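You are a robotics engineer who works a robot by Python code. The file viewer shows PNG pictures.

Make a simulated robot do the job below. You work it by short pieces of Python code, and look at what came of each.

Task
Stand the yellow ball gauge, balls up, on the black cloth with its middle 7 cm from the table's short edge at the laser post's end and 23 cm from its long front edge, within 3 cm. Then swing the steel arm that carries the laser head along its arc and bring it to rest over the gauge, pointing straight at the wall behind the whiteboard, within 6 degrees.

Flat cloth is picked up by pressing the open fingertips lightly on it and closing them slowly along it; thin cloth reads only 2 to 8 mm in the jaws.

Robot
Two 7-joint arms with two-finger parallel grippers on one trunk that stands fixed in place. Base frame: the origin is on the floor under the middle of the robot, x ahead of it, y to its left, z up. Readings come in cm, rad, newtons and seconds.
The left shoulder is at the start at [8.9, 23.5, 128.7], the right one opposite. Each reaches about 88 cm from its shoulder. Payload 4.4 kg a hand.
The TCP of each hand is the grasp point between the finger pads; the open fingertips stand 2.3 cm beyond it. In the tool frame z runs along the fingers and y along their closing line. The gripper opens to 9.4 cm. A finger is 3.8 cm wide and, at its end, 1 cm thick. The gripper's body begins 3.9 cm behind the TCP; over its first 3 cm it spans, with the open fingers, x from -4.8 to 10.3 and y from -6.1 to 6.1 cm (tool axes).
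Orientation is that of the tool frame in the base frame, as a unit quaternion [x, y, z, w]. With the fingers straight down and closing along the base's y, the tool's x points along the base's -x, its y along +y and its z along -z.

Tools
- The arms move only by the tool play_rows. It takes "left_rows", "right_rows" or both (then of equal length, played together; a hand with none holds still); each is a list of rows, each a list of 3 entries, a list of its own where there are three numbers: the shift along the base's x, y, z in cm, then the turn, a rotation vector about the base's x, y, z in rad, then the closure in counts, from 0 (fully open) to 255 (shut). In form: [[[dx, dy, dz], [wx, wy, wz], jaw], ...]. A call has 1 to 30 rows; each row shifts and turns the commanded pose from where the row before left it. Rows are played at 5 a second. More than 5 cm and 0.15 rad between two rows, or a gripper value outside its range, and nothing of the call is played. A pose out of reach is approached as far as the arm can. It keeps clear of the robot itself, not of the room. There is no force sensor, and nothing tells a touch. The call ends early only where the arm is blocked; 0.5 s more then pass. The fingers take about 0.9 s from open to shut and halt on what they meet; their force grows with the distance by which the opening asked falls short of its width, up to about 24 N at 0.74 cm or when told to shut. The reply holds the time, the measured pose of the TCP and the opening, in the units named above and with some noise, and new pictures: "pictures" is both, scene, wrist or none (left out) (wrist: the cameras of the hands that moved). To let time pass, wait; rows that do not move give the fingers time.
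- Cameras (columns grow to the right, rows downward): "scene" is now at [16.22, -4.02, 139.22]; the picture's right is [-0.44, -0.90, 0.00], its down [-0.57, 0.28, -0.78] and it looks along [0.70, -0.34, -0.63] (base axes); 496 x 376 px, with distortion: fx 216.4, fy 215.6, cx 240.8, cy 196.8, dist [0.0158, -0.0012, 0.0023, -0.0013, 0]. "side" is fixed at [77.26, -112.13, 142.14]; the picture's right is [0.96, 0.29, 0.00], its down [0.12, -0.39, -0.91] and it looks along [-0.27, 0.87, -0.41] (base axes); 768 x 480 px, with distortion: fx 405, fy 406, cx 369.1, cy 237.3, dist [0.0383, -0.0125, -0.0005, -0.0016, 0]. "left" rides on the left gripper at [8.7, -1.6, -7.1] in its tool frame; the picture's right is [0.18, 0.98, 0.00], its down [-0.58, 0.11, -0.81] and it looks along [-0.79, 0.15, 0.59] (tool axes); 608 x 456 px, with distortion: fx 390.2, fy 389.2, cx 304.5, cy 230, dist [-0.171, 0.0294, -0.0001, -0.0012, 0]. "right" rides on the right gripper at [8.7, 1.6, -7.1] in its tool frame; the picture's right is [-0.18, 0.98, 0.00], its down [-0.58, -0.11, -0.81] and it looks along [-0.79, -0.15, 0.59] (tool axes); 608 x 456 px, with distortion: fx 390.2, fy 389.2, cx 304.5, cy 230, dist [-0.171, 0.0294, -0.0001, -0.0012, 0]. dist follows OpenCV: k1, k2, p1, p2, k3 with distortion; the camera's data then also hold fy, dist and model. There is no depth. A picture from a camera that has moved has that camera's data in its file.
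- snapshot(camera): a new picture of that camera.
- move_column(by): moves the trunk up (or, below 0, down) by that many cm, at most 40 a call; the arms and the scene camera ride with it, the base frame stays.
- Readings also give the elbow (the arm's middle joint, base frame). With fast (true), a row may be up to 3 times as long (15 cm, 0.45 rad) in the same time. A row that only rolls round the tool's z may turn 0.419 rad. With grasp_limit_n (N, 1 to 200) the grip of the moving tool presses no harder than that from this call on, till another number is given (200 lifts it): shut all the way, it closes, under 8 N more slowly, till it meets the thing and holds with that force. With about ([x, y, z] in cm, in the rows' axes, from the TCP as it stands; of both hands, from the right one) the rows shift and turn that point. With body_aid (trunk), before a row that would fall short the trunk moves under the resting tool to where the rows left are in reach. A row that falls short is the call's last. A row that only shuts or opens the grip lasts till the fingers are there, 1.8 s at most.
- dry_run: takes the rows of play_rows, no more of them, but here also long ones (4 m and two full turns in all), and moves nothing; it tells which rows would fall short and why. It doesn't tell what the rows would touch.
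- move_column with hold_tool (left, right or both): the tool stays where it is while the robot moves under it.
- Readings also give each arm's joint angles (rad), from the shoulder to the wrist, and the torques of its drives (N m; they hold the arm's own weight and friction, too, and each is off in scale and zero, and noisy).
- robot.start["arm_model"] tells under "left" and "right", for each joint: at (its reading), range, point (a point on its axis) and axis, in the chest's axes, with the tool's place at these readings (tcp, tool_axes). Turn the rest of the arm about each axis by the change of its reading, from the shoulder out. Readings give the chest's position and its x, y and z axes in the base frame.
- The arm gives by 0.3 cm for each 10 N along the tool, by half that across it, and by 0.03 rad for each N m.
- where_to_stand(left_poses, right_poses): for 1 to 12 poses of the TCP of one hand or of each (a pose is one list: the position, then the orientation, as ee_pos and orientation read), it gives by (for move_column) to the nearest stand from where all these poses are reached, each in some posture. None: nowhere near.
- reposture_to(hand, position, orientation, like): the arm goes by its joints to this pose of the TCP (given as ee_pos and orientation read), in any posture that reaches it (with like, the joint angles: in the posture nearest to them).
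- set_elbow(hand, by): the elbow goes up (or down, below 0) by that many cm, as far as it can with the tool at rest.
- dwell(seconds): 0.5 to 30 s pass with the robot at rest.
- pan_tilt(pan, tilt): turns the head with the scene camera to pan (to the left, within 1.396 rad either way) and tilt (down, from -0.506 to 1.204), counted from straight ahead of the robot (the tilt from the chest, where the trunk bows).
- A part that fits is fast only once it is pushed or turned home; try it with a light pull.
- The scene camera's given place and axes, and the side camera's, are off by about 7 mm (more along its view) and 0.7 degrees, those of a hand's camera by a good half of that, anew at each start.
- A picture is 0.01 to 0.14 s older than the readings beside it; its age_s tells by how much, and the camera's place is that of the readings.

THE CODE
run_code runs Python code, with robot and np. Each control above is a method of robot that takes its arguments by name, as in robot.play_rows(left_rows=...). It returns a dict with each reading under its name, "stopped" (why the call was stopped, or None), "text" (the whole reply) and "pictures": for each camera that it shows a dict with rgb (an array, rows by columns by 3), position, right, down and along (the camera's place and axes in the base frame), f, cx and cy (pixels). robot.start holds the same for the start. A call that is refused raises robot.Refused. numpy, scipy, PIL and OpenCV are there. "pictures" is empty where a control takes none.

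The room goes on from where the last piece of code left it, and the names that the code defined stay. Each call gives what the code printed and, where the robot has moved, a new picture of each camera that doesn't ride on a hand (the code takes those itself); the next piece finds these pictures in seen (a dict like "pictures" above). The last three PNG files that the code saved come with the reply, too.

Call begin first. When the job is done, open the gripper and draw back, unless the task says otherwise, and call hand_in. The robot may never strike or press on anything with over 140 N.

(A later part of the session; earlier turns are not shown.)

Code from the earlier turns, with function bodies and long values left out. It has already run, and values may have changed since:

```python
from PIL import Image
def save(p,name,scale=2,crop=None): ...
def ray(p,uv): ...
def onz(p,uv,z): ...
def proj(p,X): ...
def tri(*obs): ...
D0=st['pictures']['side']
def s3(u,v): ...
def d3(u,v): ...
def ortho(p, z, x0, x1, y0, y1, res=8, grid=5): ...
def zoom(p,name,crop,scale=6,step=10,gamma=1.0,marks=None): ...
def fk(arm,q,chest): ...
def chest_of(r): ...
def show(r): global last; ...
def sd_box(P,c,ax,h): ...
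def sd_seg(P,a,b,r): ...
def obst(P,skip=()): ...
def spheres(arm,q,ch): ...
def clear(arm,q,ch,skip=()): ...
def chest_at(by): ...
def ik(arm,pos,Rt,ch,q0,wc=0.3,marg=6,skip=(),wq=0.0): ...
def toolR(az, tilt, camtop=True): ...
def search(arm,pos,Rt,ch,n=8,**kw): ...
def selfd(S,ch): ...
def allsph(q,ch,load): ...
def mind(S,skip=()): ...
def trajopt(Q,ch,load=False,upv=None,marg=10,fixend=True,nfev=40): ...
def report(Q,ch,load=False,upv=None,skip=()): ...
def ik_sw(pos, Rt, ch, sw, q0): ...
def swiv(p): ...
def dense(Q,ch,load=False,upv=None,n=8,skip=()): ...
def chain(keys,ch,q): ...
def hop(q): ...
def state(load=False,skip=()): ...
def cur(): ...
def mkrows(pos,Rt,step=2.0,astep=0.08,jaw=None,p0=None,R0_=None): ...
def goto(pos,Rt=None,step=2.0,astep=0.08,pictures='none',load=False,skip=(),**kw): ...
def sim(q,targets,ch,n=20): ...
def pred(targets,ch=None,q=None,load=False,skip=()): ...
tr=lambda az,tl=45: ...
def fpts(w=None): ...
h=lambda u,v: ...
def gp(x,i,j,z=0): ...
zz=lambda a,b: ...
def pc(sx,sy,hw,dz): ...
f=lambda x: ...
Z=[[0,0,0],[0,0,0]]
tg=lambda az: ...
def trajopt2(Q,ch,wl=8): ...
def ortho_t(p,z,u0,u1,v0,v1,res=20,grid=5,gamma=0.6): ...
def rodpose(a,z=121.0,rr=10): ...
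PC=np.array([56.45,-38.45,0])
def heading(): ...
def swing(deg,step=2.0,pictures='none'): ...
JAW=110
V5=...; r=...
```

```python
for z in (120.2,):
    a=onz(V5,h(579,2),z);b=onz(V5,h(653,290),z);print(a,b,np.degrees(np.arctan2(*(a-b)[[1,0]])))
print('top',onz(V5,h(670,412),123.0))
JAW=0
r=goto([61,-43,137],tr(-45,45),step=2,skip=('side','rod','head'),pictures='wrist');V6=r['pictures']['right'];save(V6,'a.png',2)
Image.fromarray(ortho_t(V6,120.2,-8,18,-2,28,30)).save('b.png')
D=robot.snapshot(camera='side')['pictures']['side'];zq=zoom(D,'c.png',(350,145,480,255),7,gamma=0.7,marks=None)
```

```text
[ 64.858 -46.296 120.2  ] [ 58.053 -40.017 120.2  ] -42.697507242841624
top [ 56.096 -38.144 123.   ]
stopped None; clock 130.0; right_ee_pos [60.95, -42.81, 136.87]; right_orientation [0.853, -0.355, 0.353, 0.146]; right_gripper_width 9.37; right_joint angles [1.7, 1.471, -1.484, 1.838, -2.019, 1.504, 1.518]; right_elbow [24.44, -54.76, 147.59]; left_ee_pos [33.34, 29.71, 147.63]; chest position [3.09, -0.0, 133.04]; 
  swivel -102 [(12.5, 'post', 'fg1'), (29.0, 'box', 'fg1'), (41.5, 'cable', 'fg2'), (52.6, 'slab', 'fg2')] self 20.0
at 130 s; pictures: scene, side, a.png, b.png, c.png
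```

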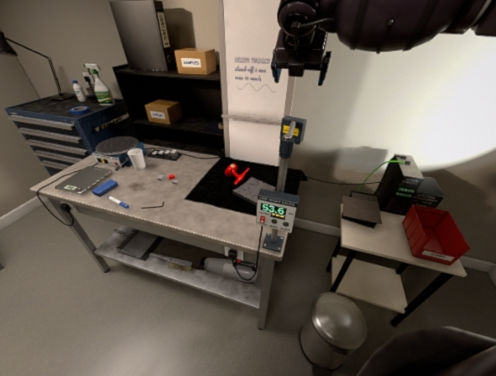

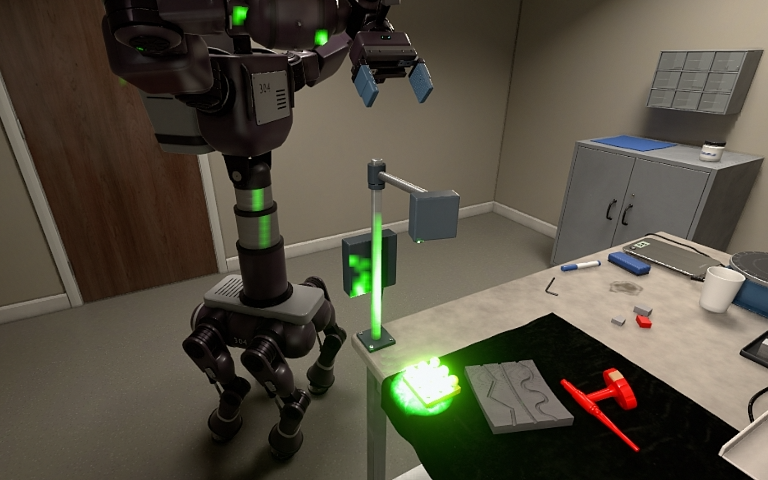

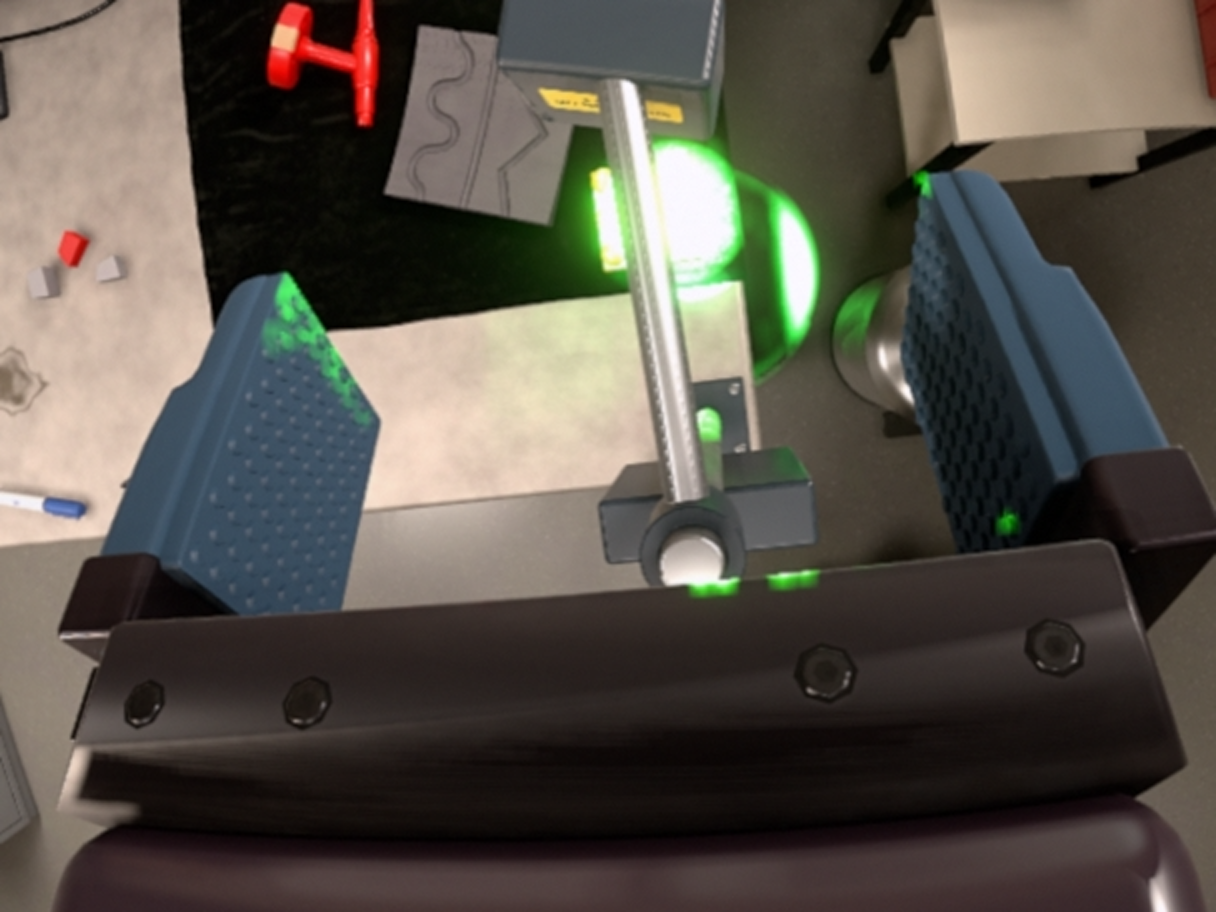

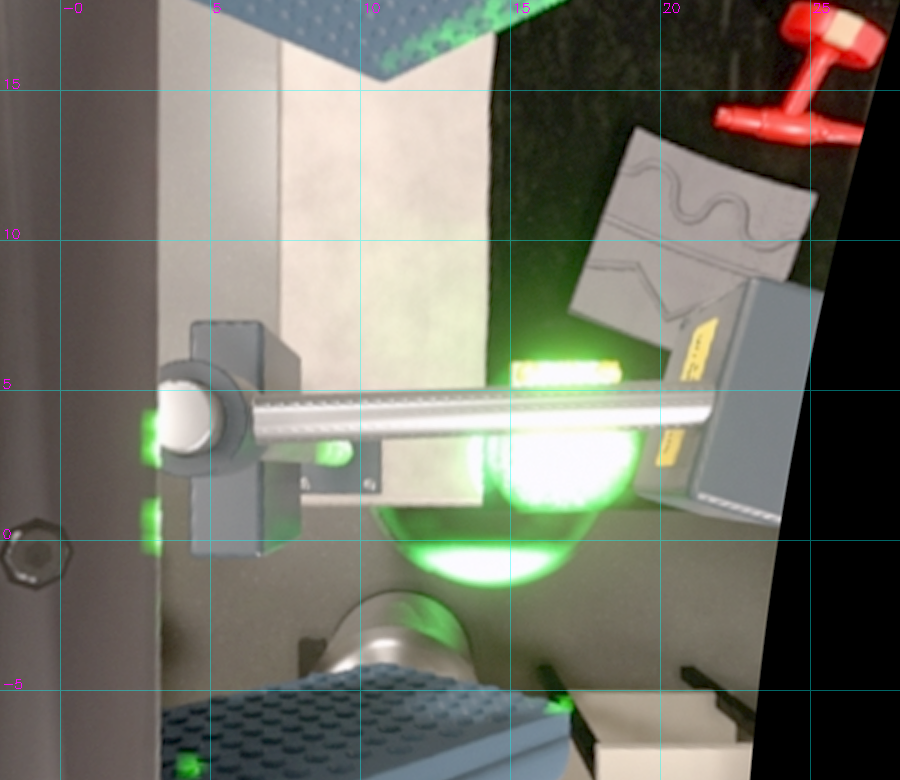

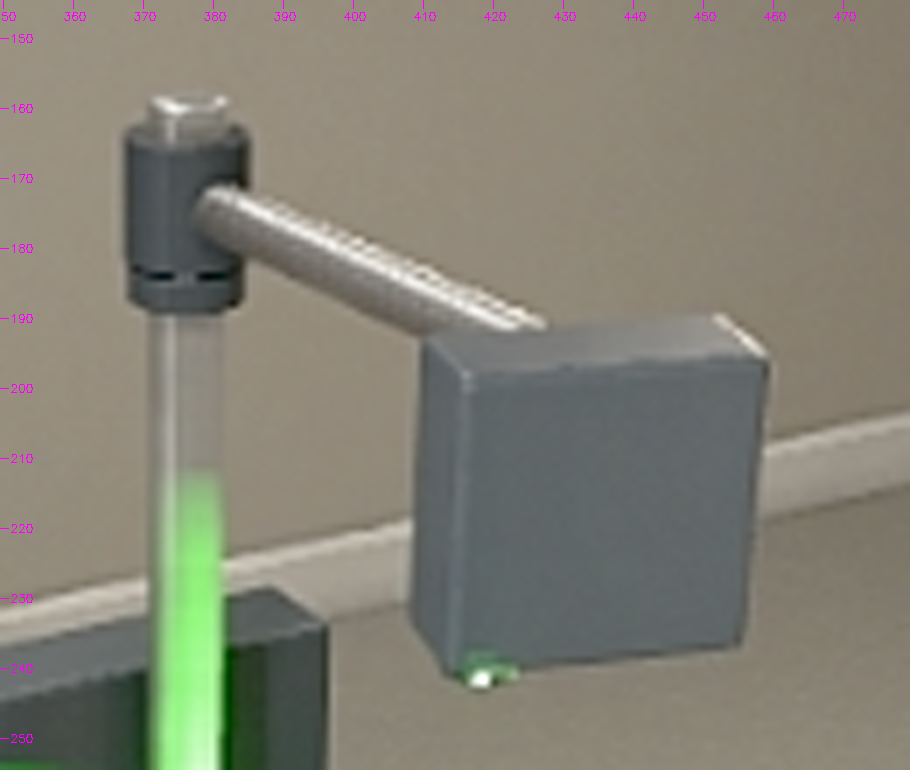

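```python
Dprev=D
r=goto([42,-50,140],tr(-20,25),step=2.5,skip=('side','rod','head'))
r=robot.dwell(seconds=3);show(r)
D=robot.snapshot(camera='side')['pictures']['side']
d0=np.abs(D['rgb'].astype(int)-D0['rgb'].astype(int)).max(2).clip(0,85).astype(np.uint8)*3
d1=np.abs(D['rgb'].astype(int)-Dprev['rgb'].astype(int)).max(2).clip(0,85).astype(np.uint8)*3
save(np.hstack([d0[140:,330:],d1[140:,330:]]),'a.png',1.6)
zoom(D,'b.png',(340,140,660,480),3,step=20)
S=robot.snapshot(camera='scene')['pictures']['scene'];save(S,'c.png',2.5)
```

```text
stopped None; clock 132.2; right_ee_pos [41.82, -50.08, 140.07]; right_orientation [0.962, -0.164, 0.215, 0.037]; right_gripper_width 9.37; right_joint angles [1.695, 2.046, -1.344, 2.091, -1.436, 1.445, 0.768]; right_elbow [3.69, -59.43, 146.54]; left_ee_pos [33.31, 29.69, 147.64]; chest position [3.06, -0.01, 133.04]; 
  swivel -91 [(18.4, 'post', 'fg2'), (32.1, 'box', 'fg2'), (46.5, 'cable', 'fg2'), (58.1, 'table', 'fg2')] self 21.3
stopped None; clock 135.2; right_ee_pos [41.87, -50.09, 140.06]; right_orientation [0.962, -0.165, 0.215, 0.038]; right_gripper_width 9.37; right_joint angles [1.695, 2.044, -1.344, 2.089, -1.436, 1.447, 0.77]; right_elbow [3.69, -59.43, 146.54]; left_ee_pos [33.32, 29.68, 147.64]; chest position [3.07, -0.02, 133.04];
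at 135 s; pictures: scene, side, a.png, b.png, c.png
```

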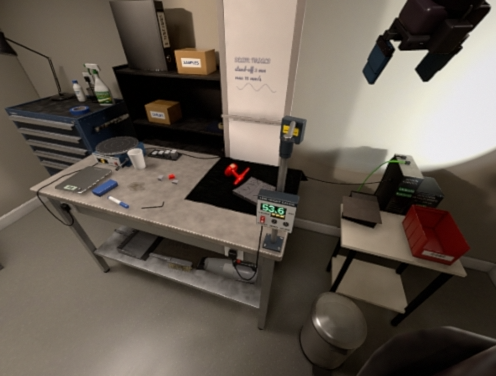

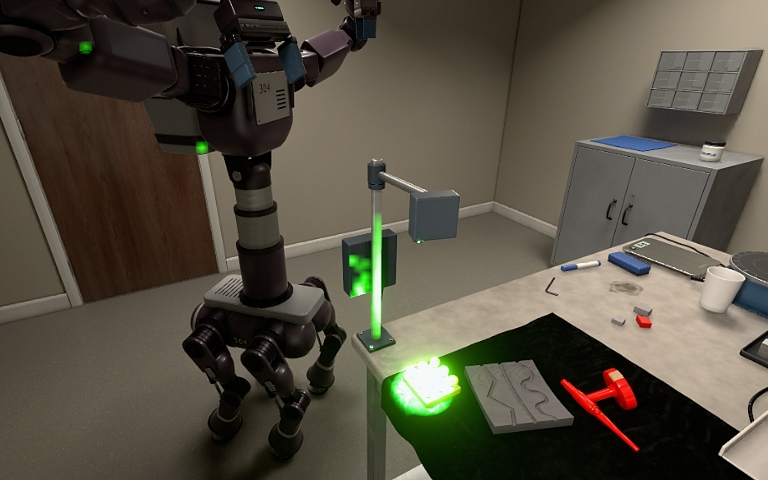

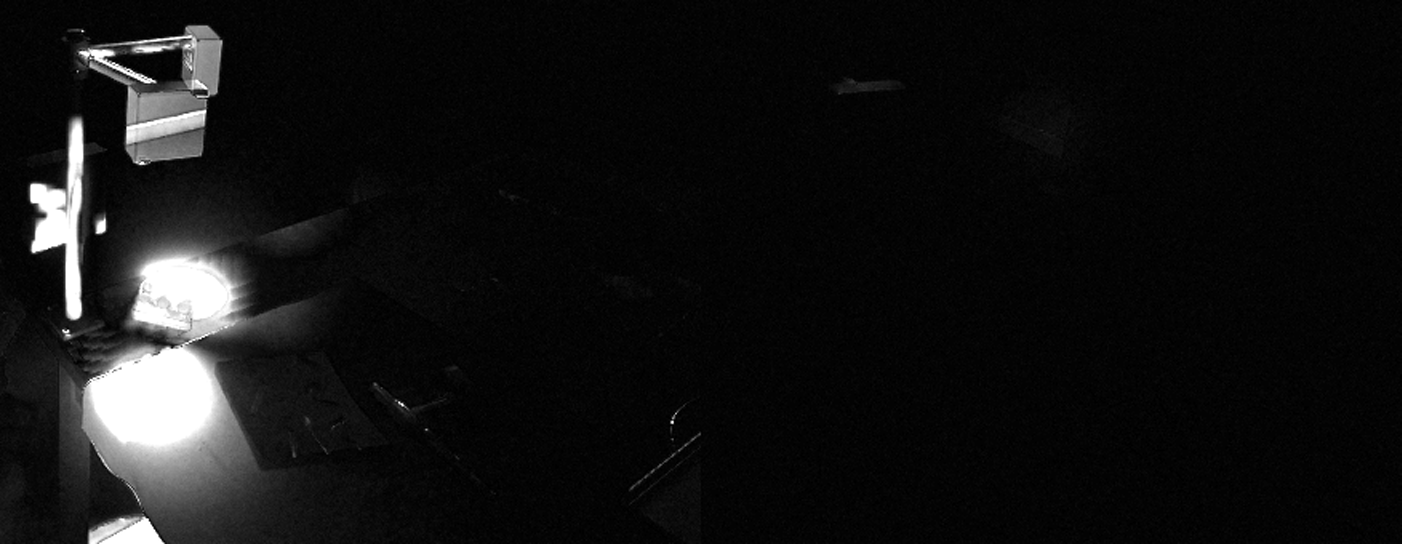

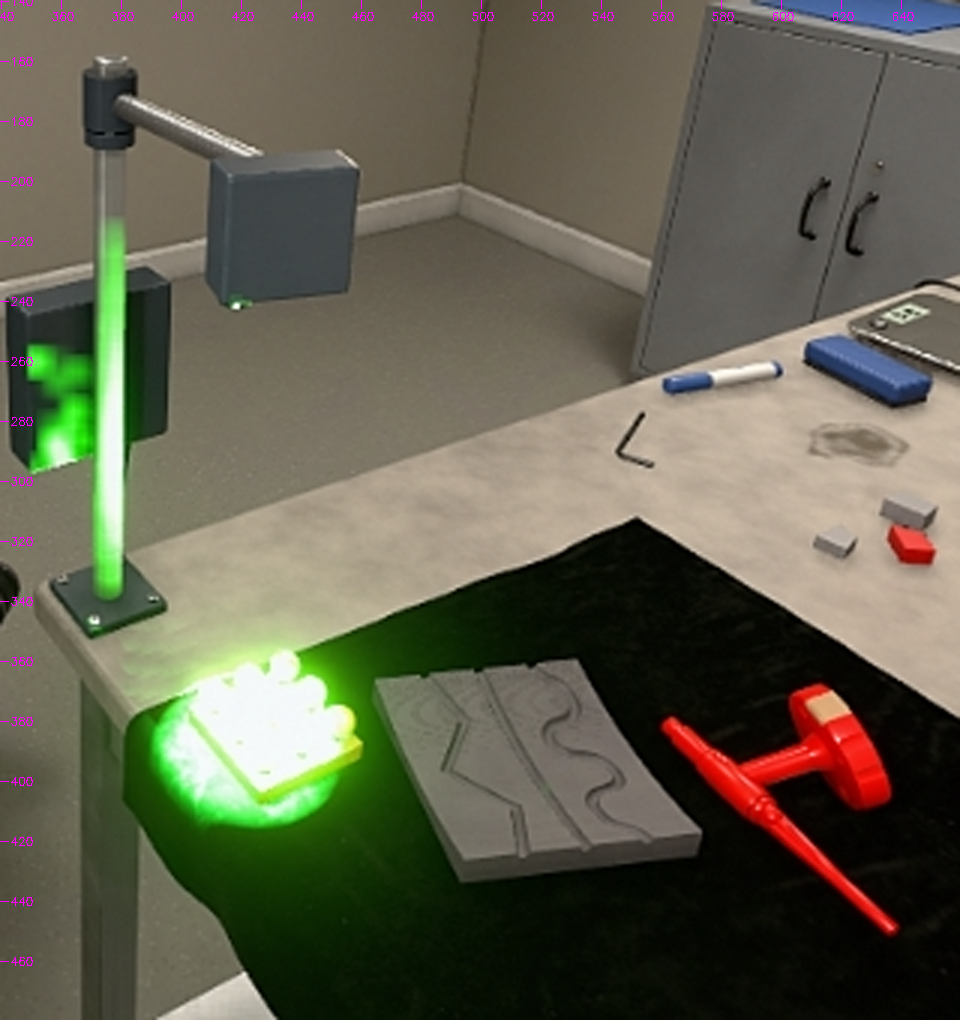

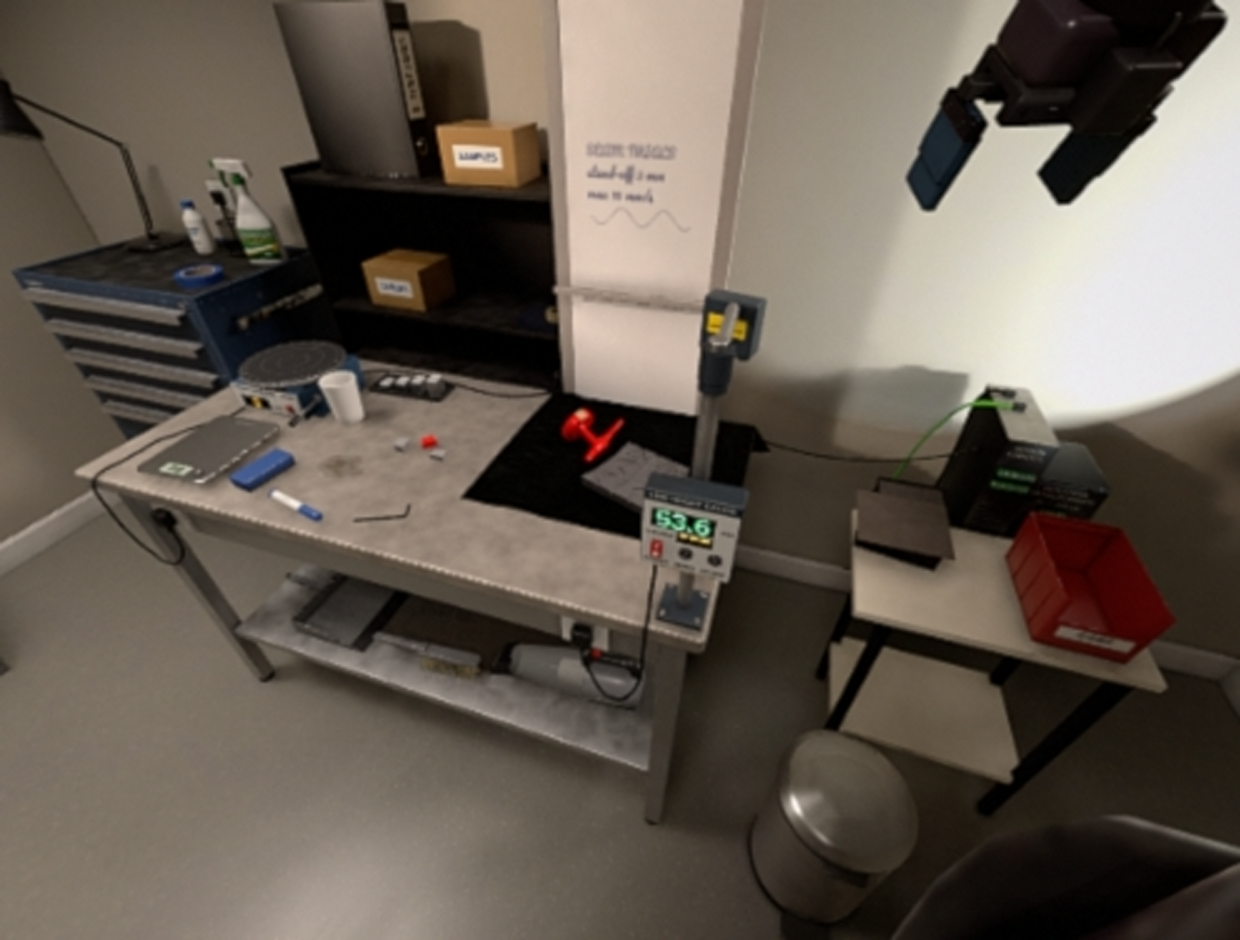

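Request:
hand_in()

```text
Handed in.
```

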